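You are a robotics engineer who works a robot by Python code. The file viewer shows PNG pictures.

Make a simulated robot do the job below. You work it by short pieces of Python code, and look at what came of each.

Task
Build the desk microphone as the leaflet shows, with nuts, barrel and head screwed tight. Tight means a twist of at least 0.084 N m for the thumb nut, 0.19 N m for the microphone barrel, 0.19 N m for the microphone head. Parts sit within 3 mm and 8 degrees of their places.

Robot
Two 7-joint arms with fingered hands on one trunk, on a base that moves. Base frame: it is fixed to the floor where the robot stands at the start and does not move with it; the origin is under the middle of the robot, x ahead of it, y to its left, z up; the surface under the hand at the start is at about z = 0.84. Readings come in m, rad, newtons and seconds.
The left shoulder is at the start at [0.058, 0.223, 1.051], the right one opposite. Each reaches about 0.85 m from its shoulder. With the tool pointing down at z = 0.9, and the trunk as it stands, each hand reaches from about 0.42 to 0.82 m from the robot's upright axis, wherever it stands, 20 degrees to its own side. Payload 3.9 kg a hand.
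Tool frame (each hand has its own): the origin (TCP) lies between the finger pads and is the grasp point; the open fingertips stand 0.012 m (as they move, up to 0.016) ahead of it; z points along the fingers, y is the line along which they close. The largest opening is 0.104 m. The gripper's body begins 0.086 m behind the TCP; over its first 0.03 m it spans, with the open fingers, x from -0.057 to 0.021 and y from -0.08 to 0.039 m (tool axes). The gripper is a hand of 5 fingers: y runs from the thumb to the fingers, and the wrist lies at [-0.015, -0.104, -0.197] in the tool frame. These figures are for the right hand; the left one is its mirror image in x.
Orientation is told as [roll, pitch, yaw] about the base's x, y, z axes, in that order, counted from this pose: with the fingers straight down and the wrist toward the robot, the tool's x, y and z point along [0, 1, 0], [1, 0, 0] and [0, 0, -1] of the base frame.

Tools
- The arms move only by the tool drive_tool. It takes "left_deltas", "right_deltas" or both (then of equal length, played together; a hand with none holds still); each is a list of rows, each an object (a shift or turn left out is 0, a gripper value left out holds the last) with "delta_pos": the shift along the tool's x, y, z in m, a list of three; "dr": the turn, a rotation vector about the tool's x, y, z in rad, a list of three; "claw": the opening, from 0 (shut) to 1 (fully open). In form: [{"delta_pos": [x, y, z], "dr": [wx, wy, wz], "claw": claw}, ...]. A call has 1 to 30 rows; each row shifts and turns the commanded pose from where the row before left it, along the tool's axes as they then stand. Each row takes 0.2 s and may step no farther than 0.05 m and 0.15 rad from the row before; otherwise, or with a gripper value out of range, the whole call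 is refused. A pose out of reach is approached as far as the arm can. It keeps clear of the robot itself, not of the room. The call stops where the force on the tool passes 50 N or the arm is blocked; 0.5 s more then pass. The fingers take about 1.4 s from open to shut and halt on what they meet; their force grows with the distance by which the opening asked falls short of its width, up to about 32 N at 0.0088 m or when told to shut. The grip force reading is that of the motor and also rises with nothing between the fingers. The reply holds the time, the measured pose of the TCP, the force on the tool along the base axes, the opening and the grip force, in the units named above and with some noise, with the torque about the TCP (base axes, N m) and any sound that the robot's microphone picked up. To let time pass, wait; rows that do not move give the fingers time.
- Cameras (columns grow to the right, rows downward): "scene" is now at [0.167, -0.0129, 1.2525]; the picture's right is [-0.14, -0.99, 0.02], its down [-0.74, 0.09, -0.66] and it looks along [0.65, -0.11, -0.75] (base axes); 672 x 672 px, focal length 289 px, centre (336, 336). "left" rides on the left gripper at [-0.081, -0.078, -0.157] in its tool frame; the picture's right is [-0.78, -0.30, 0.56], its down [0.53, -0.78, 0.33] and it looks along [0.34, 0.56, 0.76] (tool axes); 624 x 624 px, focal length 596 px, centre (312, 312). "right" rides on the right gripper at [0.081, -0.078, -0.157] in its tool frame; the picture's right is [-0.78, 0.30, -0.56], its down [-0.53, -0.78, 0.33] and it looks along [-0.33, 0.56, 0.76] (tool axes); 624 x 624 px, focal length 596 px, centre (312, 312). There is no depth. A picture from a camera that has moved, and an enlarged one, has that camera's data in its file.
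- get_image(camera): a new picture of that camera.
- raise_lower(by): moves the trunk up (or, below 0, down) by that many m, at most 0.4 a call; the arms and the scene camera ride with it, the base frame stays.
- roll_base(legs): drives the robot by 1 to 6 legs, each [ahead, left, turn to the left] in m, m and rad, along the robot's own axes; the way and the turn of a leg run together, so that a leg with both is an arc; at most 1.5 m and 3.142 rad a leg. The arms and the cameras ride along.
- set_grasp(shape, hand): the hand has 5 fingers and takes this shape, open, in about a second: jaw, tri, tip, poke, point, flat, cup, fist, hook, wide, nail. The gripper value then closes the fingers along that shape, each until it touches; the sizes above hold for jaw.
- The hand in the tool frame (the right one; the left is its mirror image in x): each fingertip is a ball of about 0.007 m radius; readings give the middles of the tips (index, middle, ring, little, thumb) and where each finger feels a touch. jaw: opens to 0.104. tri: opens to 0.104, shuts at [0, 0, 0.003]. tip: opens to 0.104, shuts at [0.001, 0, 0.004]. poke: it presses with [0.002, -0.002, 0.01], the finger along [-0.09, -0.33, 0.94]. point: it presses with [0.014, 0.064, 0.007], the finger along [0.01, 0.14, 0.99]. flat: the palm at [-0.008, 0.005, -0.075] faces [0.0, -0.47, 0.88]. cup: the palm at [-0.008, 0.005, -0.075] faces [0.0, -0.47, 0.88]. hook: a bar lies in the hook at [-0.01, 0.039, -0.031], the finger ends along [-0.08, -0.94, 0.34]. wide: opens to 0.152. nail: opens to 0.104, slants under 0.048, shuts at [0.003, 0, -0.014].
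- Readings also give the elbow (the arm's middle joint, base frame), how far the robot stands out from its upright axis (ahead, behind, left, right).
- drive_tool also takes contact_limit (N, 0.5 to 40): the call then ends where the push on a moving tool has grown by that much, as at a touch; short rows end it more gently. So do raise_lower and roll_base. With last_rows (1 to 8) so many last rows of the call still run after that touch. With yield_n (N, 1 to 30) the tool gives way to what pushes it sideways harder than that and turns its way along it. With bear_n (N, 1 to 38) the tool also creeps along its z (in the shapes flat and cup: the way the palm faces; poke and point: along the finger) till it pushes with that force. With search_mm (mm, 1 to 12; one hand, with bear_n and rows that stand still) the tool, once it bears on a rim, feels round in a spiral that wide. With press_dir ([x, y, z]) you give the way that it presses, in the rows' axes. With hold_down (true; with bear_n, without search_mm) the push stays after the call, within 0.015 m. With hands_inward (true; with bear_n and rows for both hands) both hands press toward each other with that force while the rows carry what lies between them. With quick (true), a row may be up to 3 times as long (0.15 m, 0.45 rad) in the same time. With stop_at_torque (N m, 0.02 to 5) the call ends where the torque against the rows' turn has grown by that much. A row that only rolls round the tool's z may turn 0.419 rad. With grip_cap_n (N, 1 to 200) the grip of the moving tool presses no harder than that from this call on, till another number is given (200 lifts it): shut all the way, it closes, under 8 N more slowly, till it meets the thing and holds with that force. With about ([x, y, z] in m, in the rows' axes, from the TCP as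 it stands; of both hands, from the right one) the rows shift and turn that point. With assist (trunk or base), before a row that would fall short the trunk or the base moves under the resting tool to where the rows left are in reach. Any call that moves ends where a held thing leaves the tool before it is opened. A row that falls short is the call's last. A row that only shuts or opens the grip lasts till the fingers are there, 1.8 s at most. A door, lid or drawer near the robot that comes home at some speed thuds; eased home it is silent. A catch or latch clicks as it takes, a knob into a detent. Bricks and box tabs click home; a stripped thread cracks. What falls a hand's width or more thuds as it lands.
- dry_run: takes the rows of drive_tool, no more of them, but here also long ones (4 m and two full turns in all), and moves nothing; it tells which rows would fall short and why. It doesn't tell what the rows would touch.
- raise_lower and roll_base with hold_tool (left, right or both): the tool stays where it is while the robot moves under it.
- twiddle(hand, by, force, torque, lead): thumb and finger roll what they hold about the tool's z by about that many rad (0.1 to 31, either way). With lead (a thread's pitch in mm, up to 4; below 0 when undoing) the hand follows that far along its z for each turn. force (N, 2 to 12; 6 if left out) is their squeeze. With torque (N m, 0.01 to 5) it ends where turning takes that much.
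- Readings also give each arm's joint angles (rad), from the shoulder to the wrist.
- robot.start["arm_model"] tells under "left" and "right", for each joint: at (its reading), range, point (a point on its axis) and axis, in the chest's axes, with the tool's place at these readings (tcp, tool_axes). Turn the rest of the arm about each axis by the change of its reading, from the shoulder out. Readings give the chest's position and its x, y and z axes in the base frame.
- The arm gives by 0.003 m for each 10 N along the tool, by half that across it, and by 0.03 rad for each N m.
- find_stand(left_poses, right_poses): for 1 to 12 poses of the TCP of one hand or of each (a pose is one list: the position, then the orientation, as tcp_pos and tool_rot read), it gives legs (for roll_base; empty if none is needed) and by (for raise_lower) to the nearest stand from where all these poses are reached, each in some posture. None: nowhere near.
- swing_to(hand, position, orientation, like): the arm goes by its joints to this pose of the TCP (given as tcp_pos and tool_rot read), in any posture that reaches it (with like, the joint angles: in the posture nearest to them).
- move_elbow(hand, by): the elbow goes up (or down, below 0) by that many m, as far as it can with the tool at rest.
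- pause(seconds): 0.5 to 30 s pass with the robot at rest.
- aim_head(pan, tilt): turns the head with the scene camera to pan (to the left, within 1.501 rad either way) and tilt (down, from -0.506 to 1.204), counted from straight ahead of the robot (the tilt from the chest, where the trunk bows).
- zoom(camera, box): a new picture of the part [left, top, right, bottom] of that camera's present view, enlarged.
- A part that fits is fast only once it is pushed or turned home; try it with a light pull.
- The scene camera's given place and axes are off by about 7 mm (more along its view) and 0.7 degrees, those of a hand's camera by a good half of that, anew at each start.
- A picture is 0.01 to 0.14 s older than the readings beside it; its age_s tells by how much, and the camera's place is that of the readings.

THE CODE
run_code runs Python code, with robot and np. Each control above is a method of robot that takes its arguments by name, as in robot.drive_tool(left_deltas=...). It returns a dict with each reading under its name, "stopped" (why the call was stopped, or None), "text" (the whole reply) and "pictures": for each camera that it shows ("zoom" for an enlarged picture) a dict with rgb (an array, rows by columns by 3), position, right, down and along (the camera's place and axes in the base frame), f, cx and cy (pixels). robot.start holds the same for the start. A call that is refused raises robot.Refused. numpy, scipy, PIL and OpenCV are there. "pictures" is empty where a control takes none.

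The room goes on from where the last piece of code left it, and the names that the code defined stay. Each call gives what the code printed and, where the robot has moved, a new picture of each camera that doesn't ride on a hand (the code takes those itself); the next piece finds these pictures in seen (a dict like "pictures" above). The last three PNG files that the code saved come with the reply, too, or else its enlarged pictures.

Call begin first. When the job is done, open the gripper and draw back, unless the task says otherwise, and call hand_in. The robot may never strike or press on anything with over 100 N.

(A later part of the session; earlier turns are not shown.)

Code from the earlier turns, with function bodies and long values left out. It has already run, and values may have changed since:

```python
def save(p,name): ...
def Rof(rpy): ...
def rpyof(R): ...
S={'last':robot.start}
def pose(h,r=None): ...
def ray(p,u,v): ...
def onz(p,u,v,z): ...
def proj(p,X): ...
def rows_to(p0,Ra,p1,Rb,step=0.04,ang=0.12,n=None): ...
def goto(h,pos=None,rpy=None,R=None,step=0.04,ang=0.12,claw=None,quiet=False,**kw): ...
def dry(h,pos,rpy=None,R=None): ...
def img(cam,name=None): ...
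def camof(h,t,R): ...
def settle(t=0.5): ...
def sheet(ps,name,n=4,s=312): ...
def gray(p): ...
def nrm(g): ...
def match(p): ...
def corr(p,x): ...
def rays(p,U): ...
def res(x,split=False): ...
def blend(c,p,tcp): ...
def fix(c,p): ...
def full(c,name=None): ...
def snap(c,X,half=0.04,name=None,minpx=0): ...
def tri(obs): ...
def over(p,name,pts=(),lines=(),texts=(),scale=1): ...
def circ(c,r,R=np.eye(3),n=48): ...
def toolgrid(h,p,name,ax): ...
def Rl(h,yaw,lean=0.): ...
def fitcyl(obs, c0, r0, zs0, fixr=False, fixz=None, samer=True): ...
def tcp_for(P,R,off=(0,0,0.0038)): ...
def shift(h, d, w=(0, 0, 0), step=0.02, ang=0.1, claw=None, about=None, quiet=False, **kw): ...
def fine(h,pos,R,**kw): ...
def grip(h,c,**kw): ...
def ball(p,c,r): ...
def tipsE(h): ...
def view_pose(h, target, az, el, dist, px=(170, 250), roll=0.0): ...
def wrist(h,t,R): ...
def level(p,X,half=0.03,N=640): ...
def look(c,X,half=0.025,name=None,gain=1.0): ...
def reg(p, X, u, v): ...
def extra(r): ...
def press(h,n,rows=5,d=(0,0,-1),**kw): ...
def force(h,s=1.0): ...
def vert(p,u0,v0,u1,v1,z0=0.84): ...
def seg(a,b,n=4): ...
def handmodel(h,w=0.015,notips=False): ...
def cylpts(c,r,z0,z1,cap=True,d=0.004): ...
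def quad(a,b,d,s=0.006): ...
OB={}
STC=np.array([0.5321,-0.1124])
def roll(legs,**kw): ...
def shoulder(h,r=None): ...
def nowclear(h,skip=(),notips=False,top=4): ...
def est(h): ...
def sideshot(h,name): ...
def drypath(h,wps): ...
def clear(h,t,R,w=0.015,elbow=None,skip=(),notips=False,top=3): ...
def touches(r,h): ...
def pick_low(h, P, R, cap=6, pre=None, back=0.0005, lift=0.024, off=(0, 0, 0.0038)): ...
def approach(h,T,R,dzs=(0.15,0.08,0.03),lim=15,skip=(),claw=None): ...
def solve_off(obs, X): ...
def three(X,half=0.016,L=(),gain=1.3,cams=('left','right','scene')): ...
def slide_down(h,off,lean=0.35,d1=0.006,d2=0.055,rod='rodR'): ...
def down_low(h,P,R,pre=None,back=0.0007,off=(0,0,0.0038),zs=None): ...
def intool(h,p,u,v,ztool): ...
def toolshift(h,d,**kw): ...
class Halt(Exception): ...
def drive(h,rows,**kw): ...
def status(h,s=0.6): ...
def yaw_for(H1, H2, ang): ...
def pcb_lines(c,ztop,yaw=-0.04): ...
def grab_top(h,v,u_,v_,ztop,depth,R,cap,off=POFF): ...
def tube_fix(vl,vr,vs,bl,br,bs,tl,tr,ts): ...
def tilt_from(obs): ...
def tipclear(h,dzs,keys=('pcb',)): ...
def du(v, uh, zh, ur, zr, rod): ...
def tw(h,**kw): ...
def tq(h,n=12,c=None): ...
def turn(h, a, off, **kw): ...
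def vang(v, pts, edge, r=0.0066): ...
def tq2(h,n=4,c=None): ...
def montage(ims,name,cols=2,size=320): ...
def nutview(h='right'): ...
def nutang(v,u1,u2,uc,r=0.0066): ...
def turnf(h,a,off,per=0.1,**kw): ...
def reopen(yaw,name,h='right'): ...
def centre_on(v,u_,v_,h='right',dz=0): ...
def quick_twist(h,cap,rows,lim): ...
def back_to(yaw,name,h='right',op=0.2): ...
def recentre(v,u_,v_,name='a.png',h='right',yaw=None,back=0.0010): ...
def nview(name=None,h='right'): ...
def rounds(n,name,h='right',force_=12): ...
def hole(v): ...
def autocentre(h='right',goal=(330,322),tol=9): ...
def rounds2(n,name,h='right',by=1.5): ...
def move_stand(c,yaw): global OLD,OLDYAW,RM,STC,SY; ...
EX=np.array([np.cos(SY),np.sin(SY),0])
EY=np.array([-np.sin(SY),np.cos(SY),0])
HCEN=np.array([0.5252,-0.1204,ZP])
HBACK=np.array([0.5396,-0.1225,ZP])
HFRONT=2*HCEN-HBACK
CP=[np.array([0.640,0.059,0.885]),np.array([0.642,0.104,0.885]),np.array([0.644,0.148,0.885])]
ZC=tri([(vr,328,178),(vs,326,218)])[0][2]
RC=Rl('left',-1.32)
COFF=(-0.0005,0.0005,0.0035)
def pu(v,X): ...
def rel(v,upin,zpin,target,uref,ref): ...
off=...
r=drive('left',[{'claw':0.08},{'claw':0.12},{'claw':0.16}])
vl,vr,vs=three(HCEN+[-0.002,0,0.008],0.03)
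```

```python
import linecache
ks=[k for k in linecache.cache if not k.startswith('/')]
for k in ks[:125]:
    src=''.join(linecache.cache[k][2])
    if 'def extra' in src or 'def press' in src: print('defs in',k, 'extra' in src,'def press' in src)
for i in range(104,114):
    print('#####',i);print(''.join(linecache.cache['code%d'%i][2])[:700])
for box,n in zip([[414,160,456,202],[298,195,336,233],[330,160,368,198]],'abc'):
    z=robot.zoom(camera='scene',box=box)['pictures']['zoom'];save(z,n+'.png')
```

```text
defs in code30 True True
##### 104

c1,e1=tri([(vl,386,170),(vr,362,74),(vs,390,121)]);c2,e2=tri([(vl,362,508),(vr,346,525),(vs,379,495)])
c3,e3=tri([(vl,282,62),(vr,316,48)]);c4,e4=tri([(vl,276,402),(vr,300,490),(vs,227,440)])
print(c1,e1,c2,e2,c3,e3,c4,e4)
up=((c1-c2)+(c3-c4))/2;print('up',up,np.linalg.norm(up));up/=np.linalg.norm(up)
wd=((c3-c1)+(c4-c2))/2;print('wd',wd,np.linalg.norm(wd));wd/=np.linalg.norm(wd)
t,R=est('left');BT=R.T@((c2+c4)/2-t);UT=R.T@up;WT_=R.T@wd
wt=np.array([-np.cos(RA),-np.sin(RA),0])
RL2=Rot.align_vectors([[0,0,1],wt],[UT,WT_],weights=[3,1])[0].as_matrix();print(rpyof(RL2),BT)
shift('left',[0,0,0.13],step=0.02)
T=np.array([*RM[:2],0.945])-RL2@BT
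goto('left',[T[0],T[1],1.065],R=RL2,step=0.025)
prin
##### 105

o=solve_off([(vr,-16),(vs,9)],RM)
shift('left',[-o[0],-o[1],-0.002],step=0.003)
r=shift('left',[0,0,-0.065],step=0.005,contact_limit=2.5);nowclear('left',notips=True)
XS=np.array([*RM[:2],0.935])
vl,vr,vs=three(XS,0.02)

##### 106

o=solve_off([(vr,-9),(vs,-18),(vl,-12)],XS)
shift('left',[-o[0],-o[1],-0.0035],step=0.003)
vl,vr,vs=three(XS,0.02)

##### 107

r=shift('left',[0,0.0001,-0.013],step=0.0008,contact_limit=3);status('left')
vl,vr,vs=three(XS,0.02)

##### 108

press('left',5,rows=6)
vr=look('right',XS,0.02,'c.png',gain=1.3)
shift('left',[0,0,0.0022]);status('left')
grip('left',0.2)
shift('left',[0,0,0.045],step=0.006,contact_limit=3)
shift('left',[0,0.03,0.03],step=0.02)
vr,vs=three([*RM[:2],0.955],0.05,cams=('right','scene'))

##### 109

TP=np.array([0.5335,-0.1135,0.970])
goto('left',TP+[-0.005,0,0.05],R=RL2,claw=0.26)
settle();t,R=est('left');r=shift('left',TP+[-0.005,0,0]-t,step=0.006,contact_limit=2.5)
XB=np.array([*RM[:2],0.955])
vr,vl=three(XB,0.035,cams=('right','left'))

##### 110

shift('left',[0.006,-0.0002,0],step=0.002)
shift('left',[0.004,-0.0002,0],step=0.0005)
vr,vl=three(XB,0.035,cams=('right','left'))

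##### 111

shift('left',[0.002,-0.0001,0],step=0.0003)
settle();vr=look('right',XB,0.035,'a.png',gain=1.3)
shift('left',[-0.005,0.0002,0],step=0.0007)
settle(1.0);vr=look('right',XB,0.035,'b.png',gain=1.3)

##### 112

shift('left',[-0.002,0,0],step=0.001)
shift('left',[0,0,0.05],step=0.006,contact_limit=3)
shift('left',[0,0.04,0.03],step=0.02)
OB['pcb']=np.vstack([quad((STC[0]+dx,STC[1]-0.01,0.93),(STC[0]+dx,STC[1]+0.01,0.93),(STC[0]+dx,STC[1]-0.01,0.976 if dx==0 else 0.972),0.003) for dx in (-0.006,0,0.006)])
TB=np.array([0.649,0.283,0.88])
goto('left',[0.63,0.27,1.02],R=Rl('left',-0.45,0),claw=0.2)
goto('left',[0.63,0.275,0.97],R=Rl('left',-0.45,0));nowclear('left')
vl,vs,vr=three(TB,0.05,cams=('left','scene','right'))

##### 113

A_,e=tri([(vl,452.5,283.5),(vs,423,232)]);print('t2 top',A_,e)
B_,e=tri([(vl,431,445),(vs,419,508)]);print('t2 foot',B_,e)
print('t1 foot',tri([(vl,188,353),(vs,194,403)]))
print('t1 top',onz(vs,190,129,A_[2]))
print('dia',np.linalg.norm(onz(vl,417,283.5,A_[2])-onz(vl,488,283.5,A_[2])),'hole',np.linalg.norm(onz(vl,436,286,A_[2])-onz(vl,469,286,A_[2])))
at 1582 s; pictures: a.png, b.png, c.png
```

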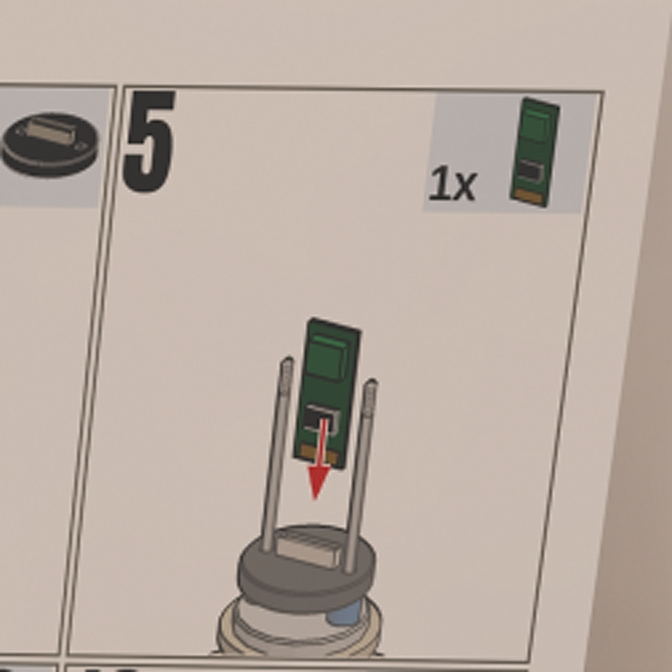

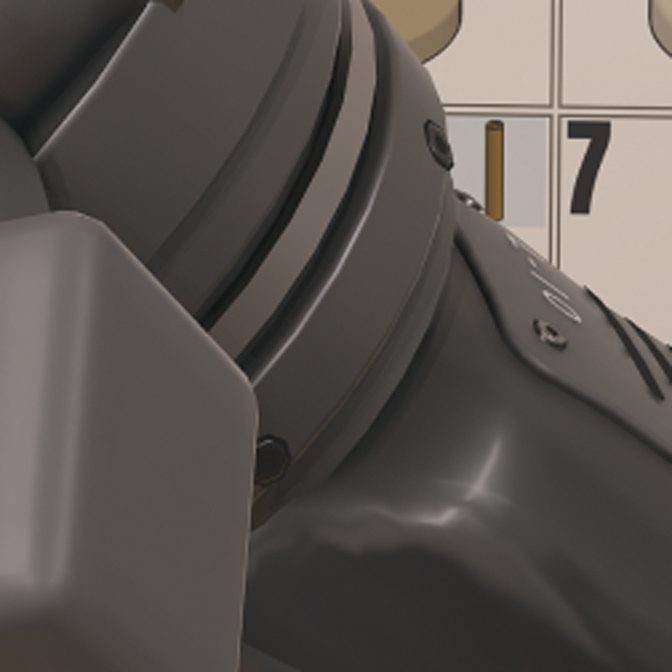

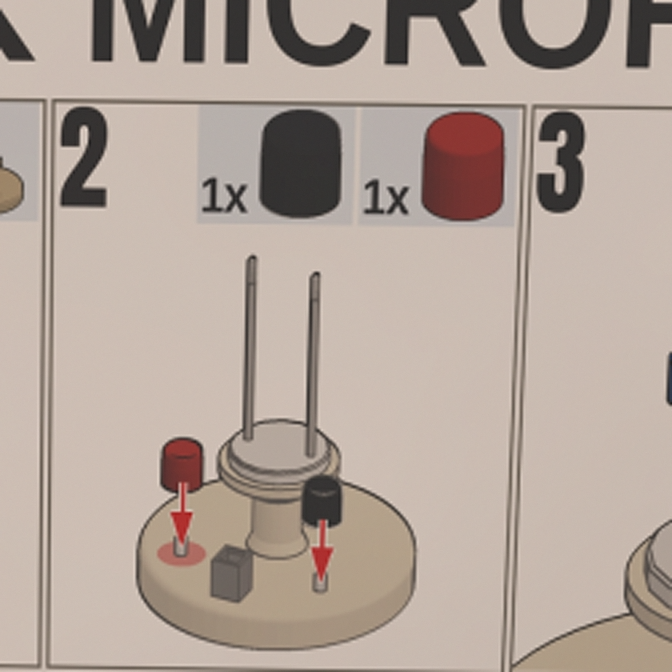

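```python
HEARD=[]
def upd(r):
    if 'left_tcp_pos' in r: S['last']=r
    for l in r.get('text','').split('\n'):
        if l.startswith('heard'): HEARD.append((r.get('time'),l));print('   ** ',l)
    return r
OB['caps']=cylpts(HFRONT,0.006,0.9875,1.0135)
EZ=np.array([0,0,1.])
RP=np.stack([-EZ,EX,-EY],1);print(np.linalg.det(RP),rpyof(RP))
GP=np.array([STC[0],STC[1],0.968])+EY*0.003
TP_=tcp_for(GP,RP,(-0.001,-0.001,0.0035));print(TP_,wrist('left',TP_,RP))
for back in [0.08,0.04,0.02,0.0]:
    print(back,clear('left',TP_+EY*back,RP,w=0.028,elbow=np.array([0.25,0.35,1.0]),top=6))
print(clear('left',TP_,RP,w=0.010,top=6))
drypath('left',[(TP_+EY*0.09+[0,0,0.1],Rl('left',-1.32)),(TP_+EY*0.09+[0,0,0.08],RP),(TP_+EY*0.08,RP),(TP_,RP)])
```

```text
1.0 [-1.5708  0.     -0.135 ]
[ 0.5273 -0.1143  0.967 ] [0.4507 0.0949 0.952 ]
0.08 [(-17, 'head'), (53, 'plate'), (55, 'tubeL'), (58, 'rack'), (59, 'rodL'), (65, 'disc')]
0.04 [(13, 'head'), (18, 'plate'), (20, 'tubeL'), (23, 'rodL'), (28, 'pcb'), (34, 'caps')]
0.02 [(6, 'plate'), (9, 'tubeL'), (11, 'pcb'), (12, 'rodL'), (19, 'caps'), (23, 'head')]
0.0 [(4, 'plate'), (5, 'tubeL'), (7, 'pcb'), (7, 'rodL'), (12, 'caps'), (14, 'disc')]
[(-2, 'pcb'), (4, 'plate'), (5, 'tubeL'), (7, 'rodL'), (10, 'tubeR'), (12, 'caps')]
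every row is in reach
at 1582 s; pictures: scene
```

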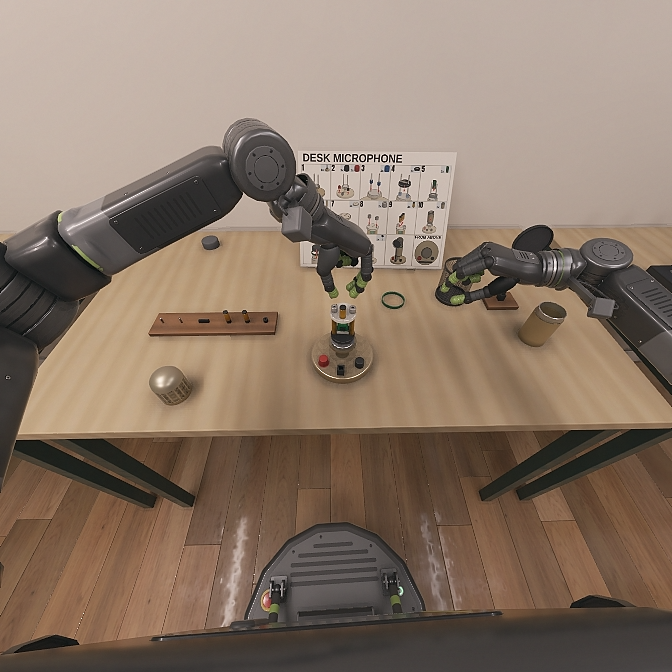

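```python
def to_capsule(i):
    drive('left',[{'claw':0.22}])
    t,_=pose('left');goto('left',[t[0],t[1],1.06],R=RC,quiet=True)
    P=np.array([CP[i][0]-0.0006,CP[i][1]-0.001,ZC]);T=tcp_for(P,RC,COFF)
    goto('left',T+[-0.01,0,0.16],R=RC,quiet=True)
    approach('left',T,RC,dzs=(0.07,0.018),lim=8);settle()
    v=look('left',P,0.02,gain=1.3);over(v,'a.png',pts=[P]);return v
v=to_capsule(1)
```

```text
left clear [(62, 'rack'), (160, 'head'), (189, 'stand')] upper arm (153, 'head') elbow [0.3456 0.3138 1.1178]
left clear [(15, 'rack'), (136, 'head'), (168, 'stand')] upper arm (134, 'head') elbow [0.3386 0.305  1.0948]
left t 1587.1 stop None pos [0.6418, 0.1039, 0.9083] rot [0.002, 0.007, -1.316] F [0.9, -0.3, 0.4] T [-0.02, 0.0, 0.0] w 0.0218 gf 0.1
at 1588 s; pictures: scene, a.png
```

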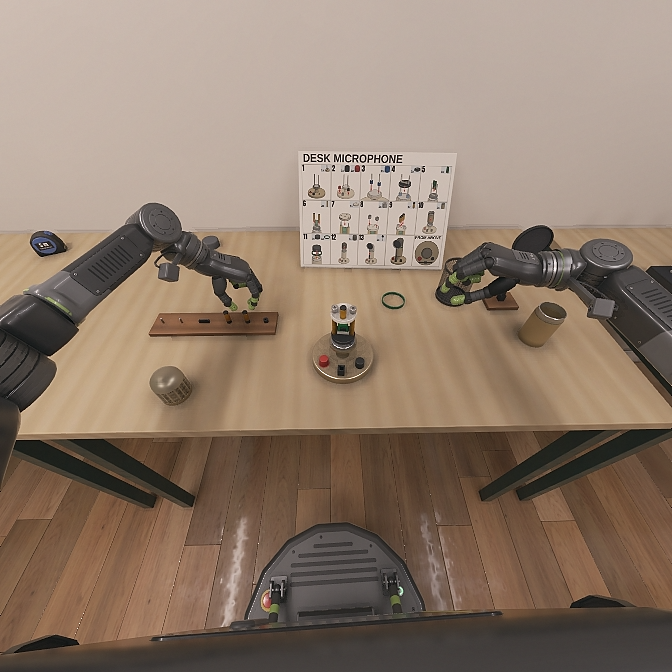

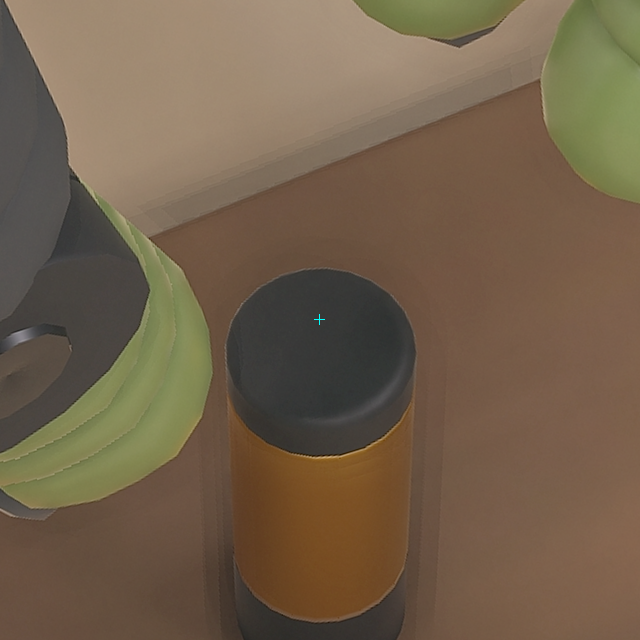

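```python
v2,c=grab_top('left',v,321,342,ZC,0.0035,RC,3.5,off=COFF)
over(v2,'a.png',pts=[c]);vs=look('scene',c,0.02,'b.png',gain=1.2)
```

```text
left t 1589.0 stop None pos [0.6414, 0.1035, 0.8878] rot [-0.004, -0.002, -1.313] F [0.7, -0.4, 0.3] T [0.03, -0.01, -0.01] w 0.0218 gf 0.1
at 1590 s; pictures: scene, a.png, b.png
```

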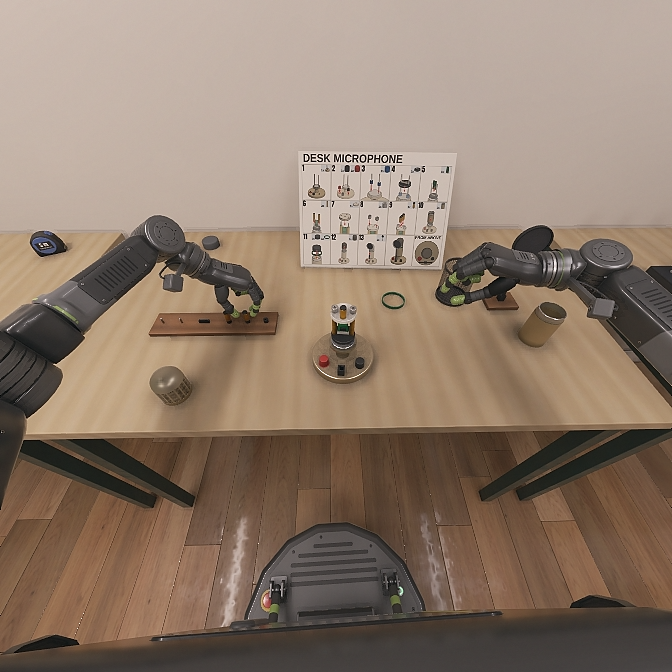

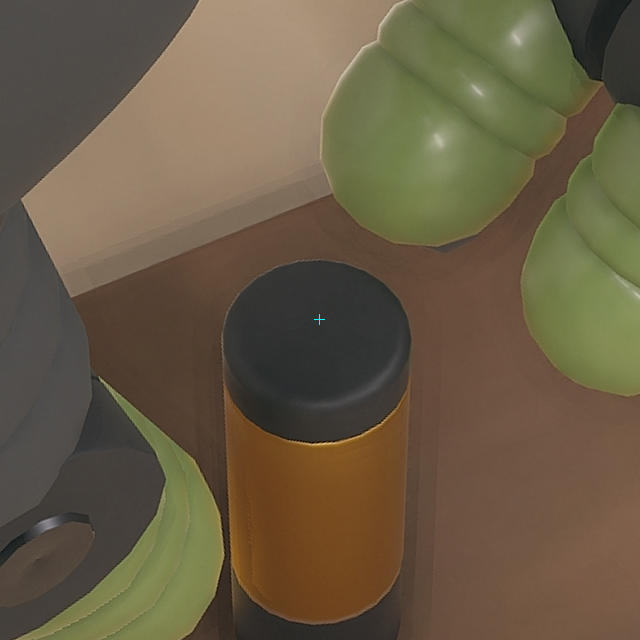

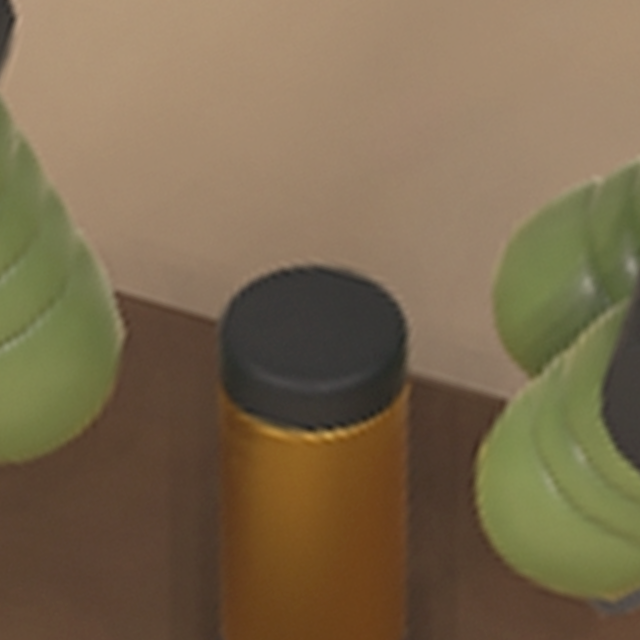

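```python
shift('left',[0,0,-0.0015],quiet=True)
grip('left',0.0,grip_cap_n=3.5);status('left')
r=shift('left',[0,0,0.022],step=0.003,contact_limit=3);status('left')
shift('left',[0,0,0.16],step=0.025,quiet=True)
PT_=np.array([0,0,0.033]);RC2=Rof([0.005,0.02,-1.32])
Tt=tcp_for(HCEN+[0,0,0.030],RC2,PT_)
goto('left',Tt+[0,0,0.02],R=RC2,step=0.025,quiet=True)
goto('left',Tt,R=RC2,step=0.008);status('left')
vl,vr,vs=three(HCEN+[0,0,0.028],0.036)
```

```text
left t 1591.6 stop None pos [0.6411, 0.1041, 0.8864] rot [-0.004, -0.002, -1.313] F [-0.5, 0.4, 1.1] T [0.01, 0.04, -0.02] w 0.0044 gf 2.8
['left_fingertips: [[-0.0089, 0.0068, 0.0039], [0.0093, 0.0093, 0.0034], [0.0246, -0.007, -0.0559], [0.0357, -0.0078, -0.0624], [-0.0002, -0.0121, 0.0023]]', 'left_touch: [[-0.0037, 0.0038, 0.0041], [0.0056, 0.0053, 0.0042], -, -, [0.0013, -0.0057, 0.0037]]']
['left_touch: [[-0.0044, 0.0038, 0.0043], [0.0055, 0.0051, 0.0035], -, -, [0.0003, -0.0054, 0.0039]]']
  tips [-0.0089, 0.0068, 0.0039] [0.0093, 0.0093, 0.0034] [0.0006, -0.0111, 0.003] w 0.0036 gf 2.6 F [0.1, 0.23, -0.58] z 0.8863
left t 1594.1 stop None pos [0.6417, 0.1031, 0.9085] rot [-0.002, -0.002, -1.313] F [-0.1, 0.7, -1.2] T [-0.01, 0.01, 0.0] w 0.0036 gf 3.1
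['left_touch: [[-0.004, 0.0046, 0.0036], [0.0051, 0.0045, 0.0032], -, -, [0.0009, -0.0055, 0.0025]]']
  tips [-0.0089, 0.0068, 0.0039] [0.0093, 0.0093, 0.0034] [0.0006, -0.0111, 0.003] w 0.0036 gf 3.2 F [0.24, 0.04, -0.1] z 0.9085
left t 1600.4 stop None pos [0.5245, -0.1186, 1.0489] rot [0.003, 0.02, -1.321] F [-0.1, -0.1, -0.1] T [0.03, 0.02, -0.02] w 0.0036 gf 3.6
['left_touch: [[-0.0039, 0.0037, 0.0037], [0.0051, 0.0051, 0.004], -, -, [0.0006, -0.005, 0.0026]]']
  tips [-0.0089, 0.0068, 0.0039] [0.0093, 0.0093, 0.0034] [0.0006, -0.0111, 0.003] w 0.0036 gf 2.8 F [0.42, -0.18, 0.22] z 1.0487
at 1602 s; pictures: scene, a.png, b.png, c.png
```

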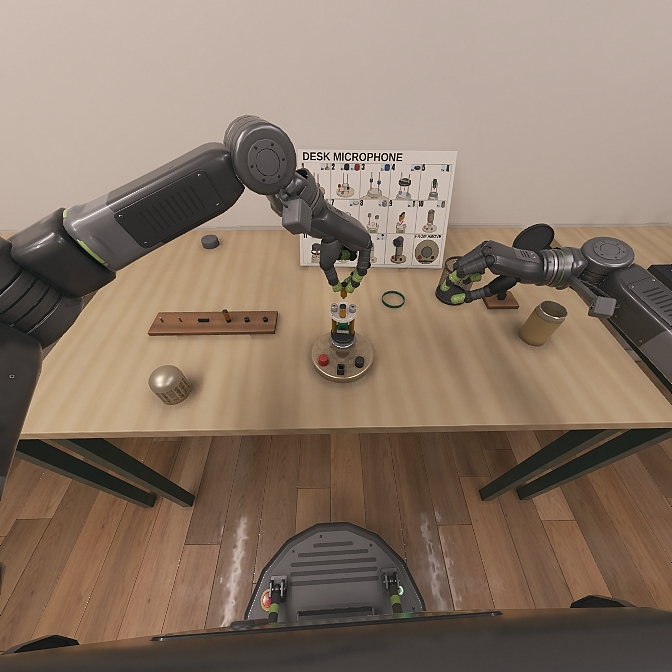

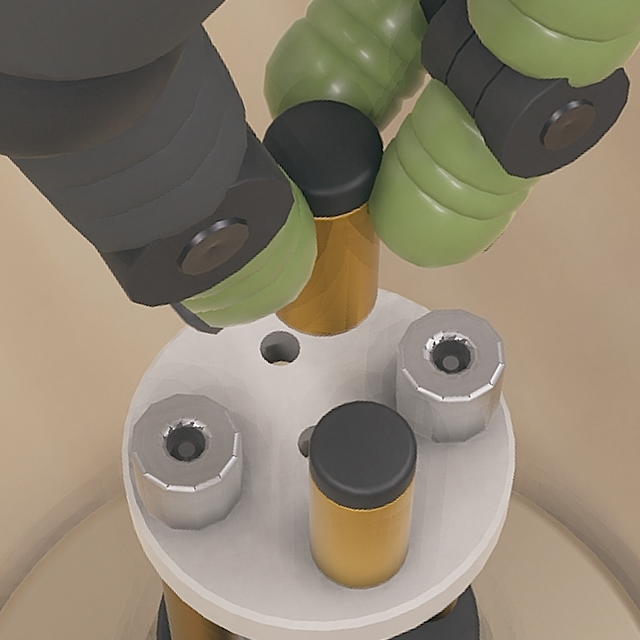

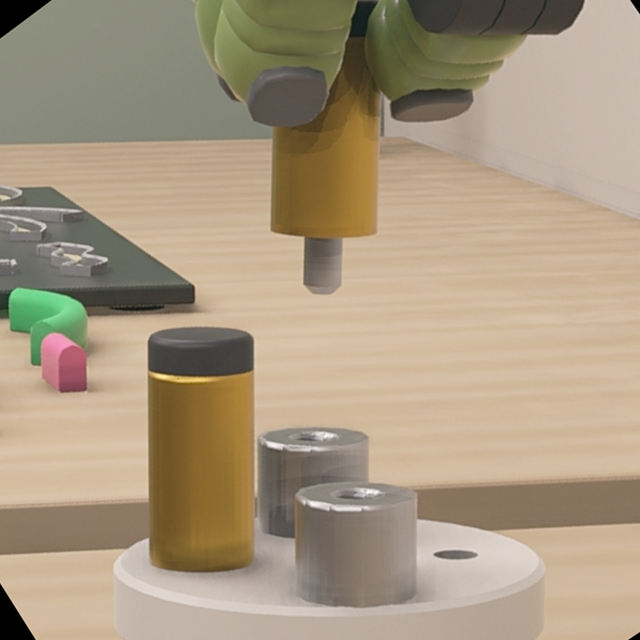

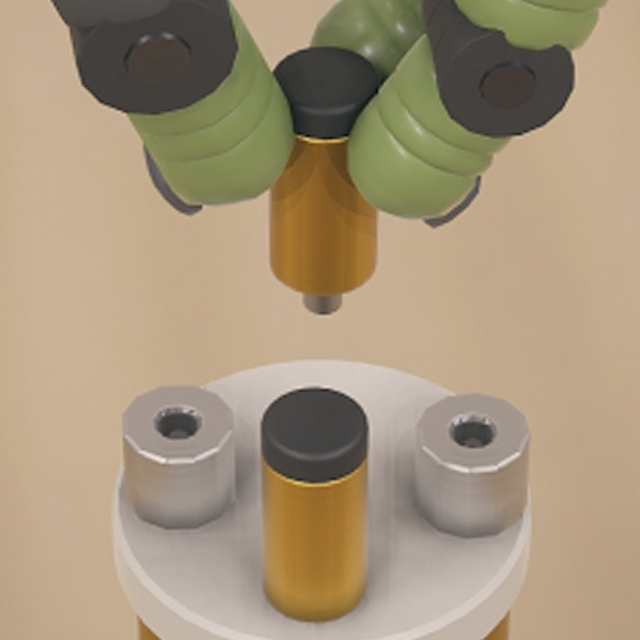

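```python
off=solve_off([(vr,rel(vr,322.5,1.017,HCEN,329,HCEN)),(vs,rel(vs,322.5,1.017,HCEN,322.5,HCEN))],HCEN)
tl=tilt_from([(vr,0.018),(vs,0.018)]);w=np.cross([tl[0],tl[1],1],[0,0,1])
shift('left',[-off[0],-off[1],-0.012],w,about=HCEN+[0,0,0.03],step=0.004,ang=0.03,quiet=True)
r=shift('left',[0,0,-0.0135],step=0.002,contact_limit=2.5)
vl,vr,vs=three(HCEN+[0,0,0.014],0.03)
```

```text
offset mm [-0.75  0.07] resid [-0.  0.]
tilt [ 0.0132 -0.0193] [0. 0.]
left t 1604.4 stop None pos [0.5265, -0.1198, 1.0247] rot [0.012, 0.002, -1.322] F [0.5, 0.2, -0.5] T [-0.02, 0.01, 0.01] w 0.0036 gf 2.9
at 1605 s; pictures: scene, a.png, b.png, c.png
```

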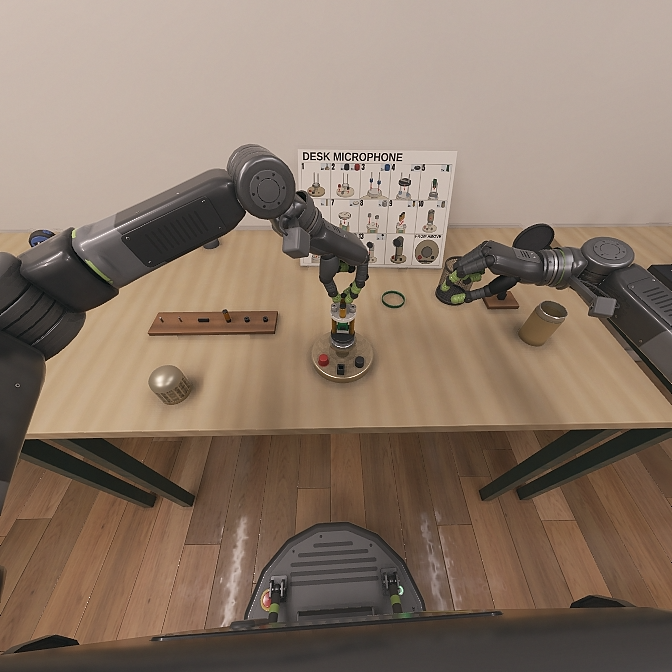

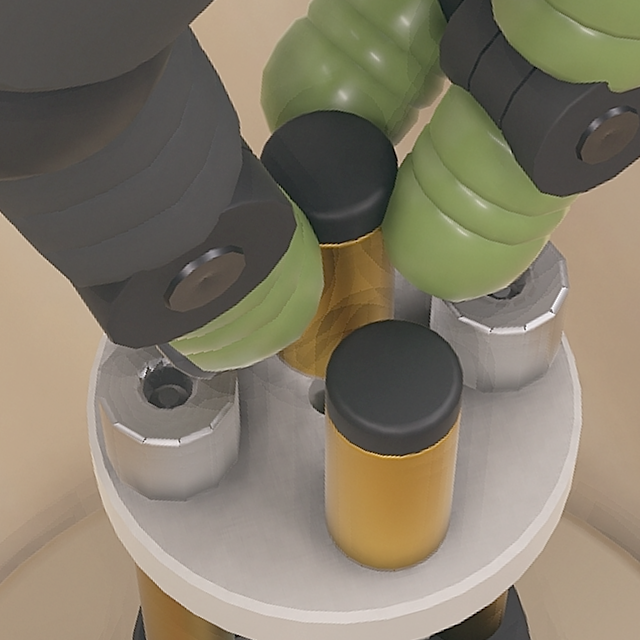

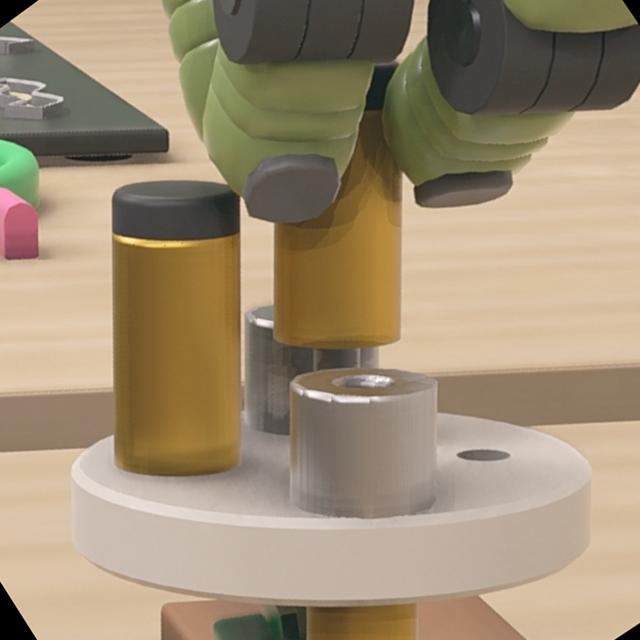

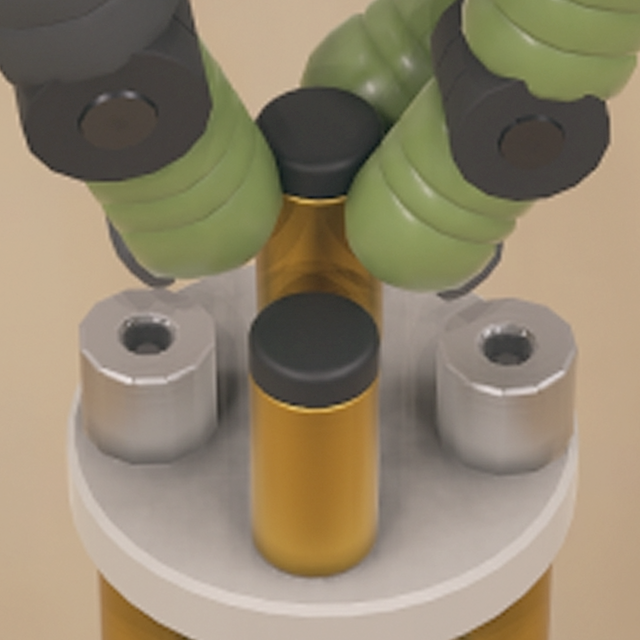

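```python
off=solve_off([(vr,rel(vr,337,0.999,HCEN,331.5,HCEN)),(vs,rel(vs,320,1.0,HCEN,323.5,HCEN))],HCEN)
shift('left',[-off[0]*0.8,-off[1]*0.8,-0.002],quiet=True)
r=shift('left',[0,0,-0.0075],step=0.0006,contact_limit=2.5);force('left',0.6);status('left')
vl,vr,vs=three(HCEN+[0,0,0.014],0.03)
```

```text
offset mm [0.62 0.28] resid [0. 0.]
left t 1608.4 stop None pos [0.5245, -0.1196, 1.0146] rot [0.012, 0.0, -1.32] F [0.5, -0.6, 0.4] T [0.02, 0.03, 0.01] w 0.0036 gf 3.2
F [-0.05, -0.18, 0.28] pos [0.5246, -0.1195, 1.0144]
['left_touch: [[-0.005, 0.0042, 0.0038], [0.0051, 0.0053, 0.0032], -, -, [0.0013, -0.0056, 0.0034]]']
  tips [-0.0089, 0.0068, 0.0039] [0.0093, 0.0093, 0.0034] [0.0006, -0.0111, 0.003] w 0.0036 gf 3.3 F [0.04, -0.16, 0.19] z 1.0144
at 1610 s; pictures: scene, a.png, b.png, c.png
```

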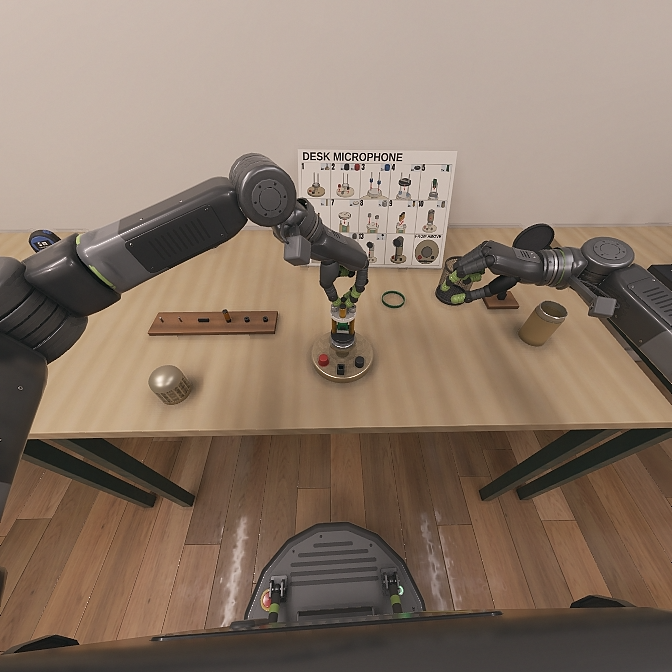

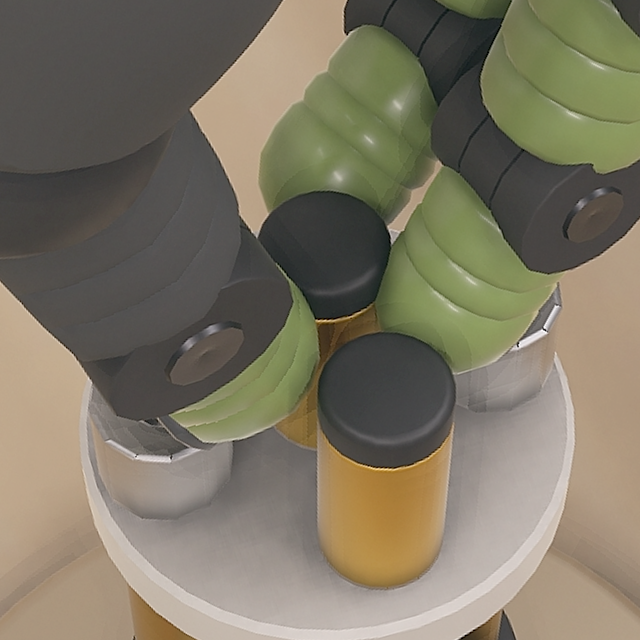

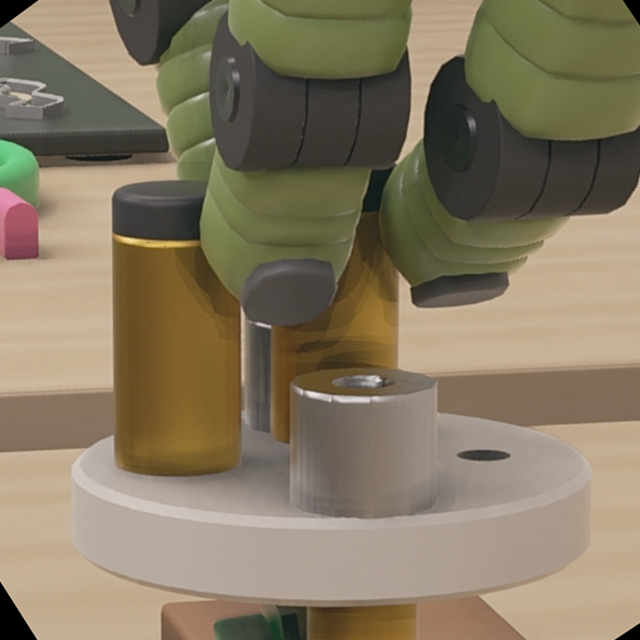

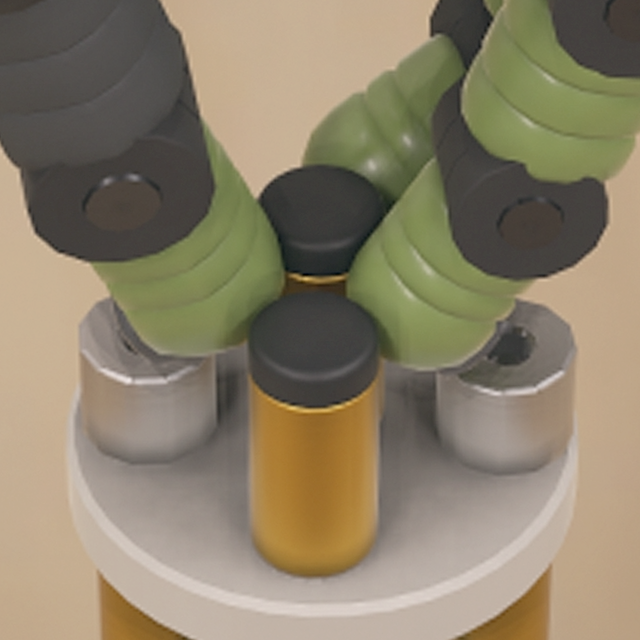

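```python
def push_home(h,maxmm=4.0,fmax=4.0):
    n0=len(HEARD);d=0
    while d<maxmm:
        shift(h,[0,0,-0.0006],quiet=True);d+=0.6
        F=force(h,0.5)
        if len(HEARD)>n0 or F[2]>fmax: break
    return HEARD[n0:]
print(push_home('left'))
```

```text
F [0.17, -0.43, 0.08] pos [0.5263, -0.12, 1.0137]
F [0.09, -0.12, -0.11] pos [0.5263, -0.12, 1.0137]
F [-0.08, 0.15, -0.22] pos [0.5261, -0.1194, 1.0132]
F [-0.03, -0.26, 0.27] pos [0.5261, -0.1194, 1.0132]
F [0.48, -0.54, 1.68] pos [0.526, -0.1198, 1.013]
F [0.26, -0.44, 1.76] pos [0.526, -0.1198, 1.0128]
   **  heard: snap
F [0.34, 0.15, 2.59] pos [0.5261, -0.1197, 1.0126]
[(1615.7, 'heard: snap')]
at 1616 s; pictures: scene
```

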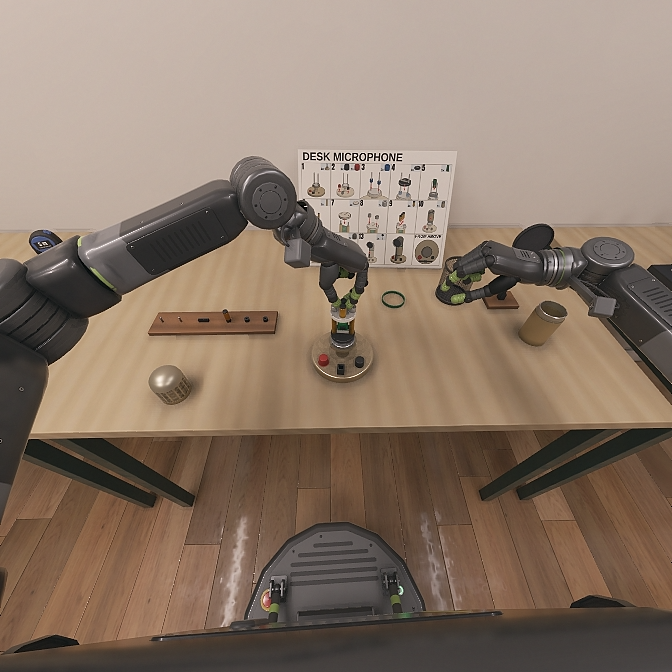

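```python
shift('left',[0,0,0.0012],quiet=True)
r=drive('left',[{'claw':0.08},{'claw':0.12},{'claw':0.15}]);status('left',0.5)
shift('left',[0,0,0.035],step=0.006,quiet=True)
settle();vr=look('right',HCEN+[0,0,0.014],0.03,'b.png',gain=1.3)
v=to_capsule(2)
```

```text
[]
  tips [-0.0089, 0.0141, 0.0033] [0.008, 0.0152, 0.0039] [0.0013, -0.015, 0.0022] w 0.0153 gf 0.0 F [-0.13, 0.21, 0.19] z 1.0117
left clear [(64, 'rack'), (152, 'head'), (224, 'stand')] upper arm (161, 'head') elbow [0.3387 0.319  1.1215]
left clear [(16, 'rack'), (137, 'head'), (205, 'stand')] upper arm (137, 'head') elbow [0.3337 0.321  1.09  ]
left t 1626.7 stop None pos [0.6423, 0.1479, 0.9094] rot [0.002, -0.008, -1.324] F [0.2, -0.2, 0.1] T [-0.02, -0.02, -0.04] w 0.0225 gf 0.1
at 1627 s; pictures: scene, b.png, a.png
```

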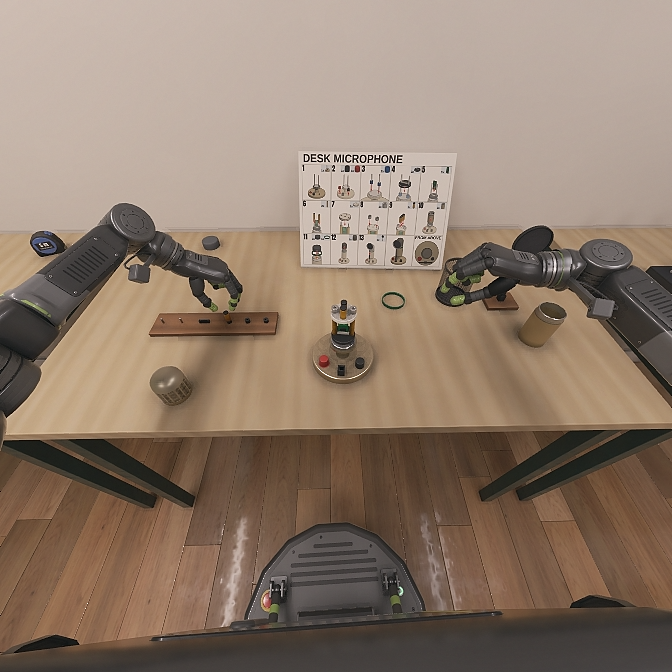

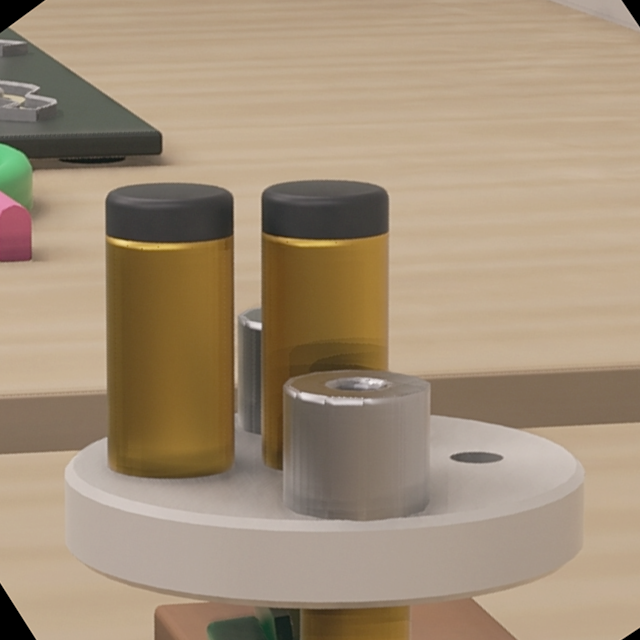

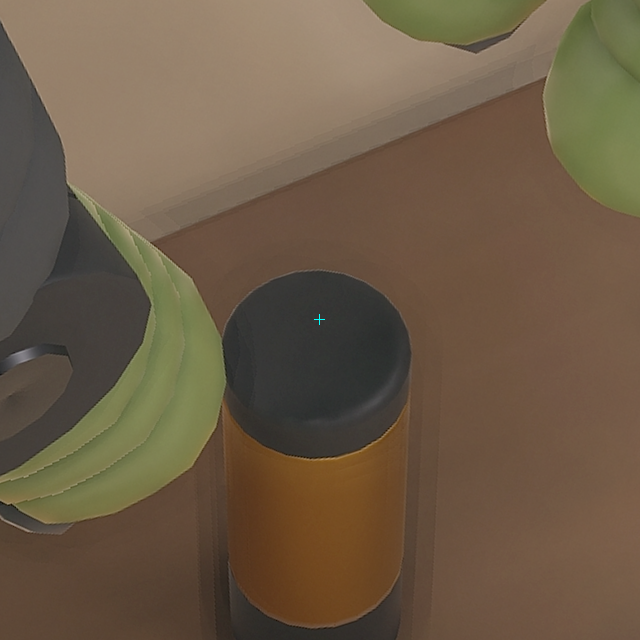

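```python
v2,c=grab_top('left',v,317,344,ZC,0.005,RC,3.5,off=COFF)
grip('left',0.0,grip_cap_n=3.5);status('left')
r=shift('left',[0,0,0.022],step=0.003,contact_limit=3);status('left')
assert S['last']['left_grip_width']>0.001
shift('left',[0,0,0.16],step=0.025,quiet=True)
PT_=np.array([0,0,0.032]);RC2=Rof([0.008,0.005,-1.32])
Tt=tcp_for(HBACK+[0.001,0,0.030],RC2,PT_)
goto('left',Tt+[0,0,0.02],R=RC2,step=0.025,quiet=True)
goto('left',Tt,R=RC2,step=0.008);status('left')
vl,vr,vs=three(HCEN+[0.005,0,0.028],0.036)
```

```text
left t 1628.8 stop None pos [0.6417, 0.1497, 0.8841] rot [0.0, 0.003, -1.315] F [-1.0, -0.6, -0.2] T [-0.02, -0.02, -0.02] w 0.0225 gf 0.1
left t 1630.6 stop None pos [0.6418, 0.1496, 0.8839] rot [-0.001, 0.003, -1.315] F [0.3, -0.4, -0.5] T [0.01, -0.01, -0.01] w 0.0013 gf 2.9
['left_fingertips: [[-0.0097, 0.0057, 0.0057], [0.0077, 0.009, 0.0046], [0.025, -0.0067, -0.0587], [0.0352, -0.0078, -0.065], [-0.0011, -0.0118, 0.0039]]', 'left_touch: [[-0.0036, 0.0018, 0.0043], [0.0054, 0.004, 0.0053], -, -, [-0.0007, -0.0067, 0.0029]]']
['left_touch: [[-0.0052, 0.0019, 0.0047], [0.0051, 0.0054, 0.0058], -, -, [0.0014, -0.0062, 0.0045]]']
  tips [-0.0089, 0.0049, 0.0042] [0.0077, 0.009, 0.0046] [-0.0011, -0.0118, 0.0039] w 0.0 gf 3.1 F [0.2, 0.14, 0.22] z 0.884
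left t 1633.3 stop None pos [0.6425, 0.1508, 0.9055] rot [-0.001, 0.003, -1.315] F [1.4, 0.2, -1.2] T [0.0, 0.0, -0.01] w 0.0 gf 2.6
['left_touch: [[-0.0038, 0.0022, 0.0034], [0.0051, 0.0036, 0.0054], -, -, [0.0012, -0.0055, 0.0034]]']
  tips [-0.0091, 0.0053, 0.0034] [0.0082, 0.0079, 0.0046] [0.0006, -0.0108, 0.0042] w 0.0003 gf 2.7 F [0.19, -0.21, -0.03] z 0.9053
Traceback (most recent call last):
  File "code236", line 4, in <module>
    assert S['last']['left_grip_width']>0.001
           ^^^^^^^^^^^^^^^^^^^^^^^^^^^^^^^^^^
AssertionError
at 1634 s; pictures: scene, 2646_zoom.png
```

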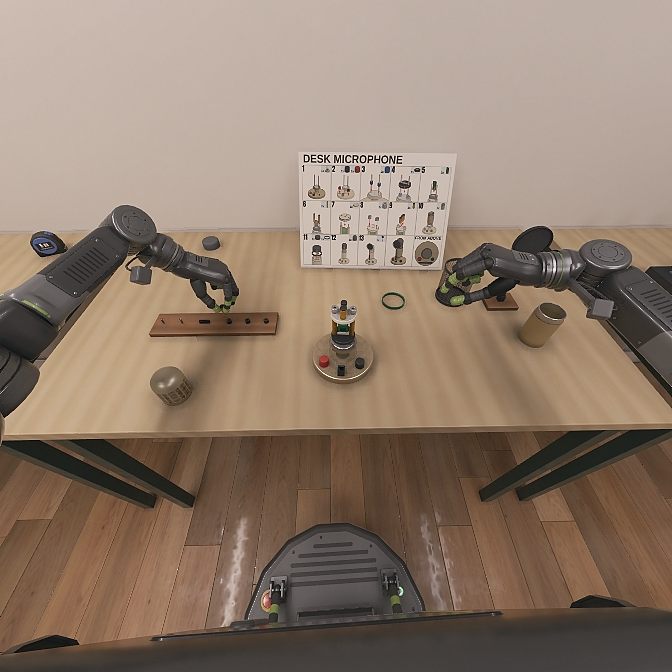

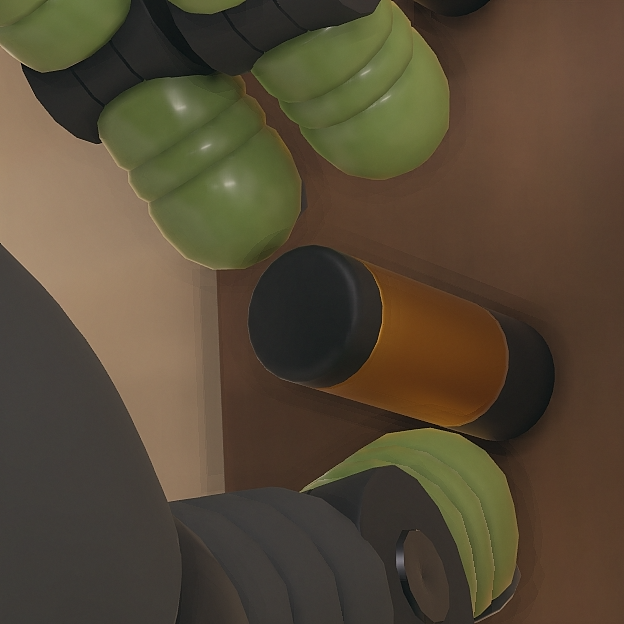

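```python
shift('left',[0,0,0.16],step=0.025,quiet=True)
PT_=np.array([0,0,0.031]);RC2=Rof([0.008,0.005,-1.32])
Tt=tcp_for(HBACK+[0.001,0,0.031],RC2,PT_)
goto('left',Tt+[0,0,0.02],R=RC2,step=0.025,quiet=True)
goto('left',Tt,R=RC2,step=0.008);status('left')
vl,vr,vs=three(HCEN+[0.005,0,0.028],0.036)
```

```text
left t 1639.8 stop None pos [0.54, -0.1233, 1.0488] rot [0.01, 0.005, -1.323] F [0.9, 0.6, -0.2] T [0.01, 0.02, 0.01] w 0.0004 gf 3.2
['left_touch: [[-0.004, 0.0029, 0.0039], [0.0056, 0.0042, 0.0051], -, -, [0.0015, -0.0062, 0.003]]']
  tips [-0.0091, 0.0053, 0.0034] [0.0082, 0.0079, 0.0046] [0.0006, -0.0108, 0.0042] w 0.0004 gf 2.8 F [0.05, 0.13, -0.45] z 1.0484
at 1641 s; pictures: scene, a.png, b.png, c.png
```

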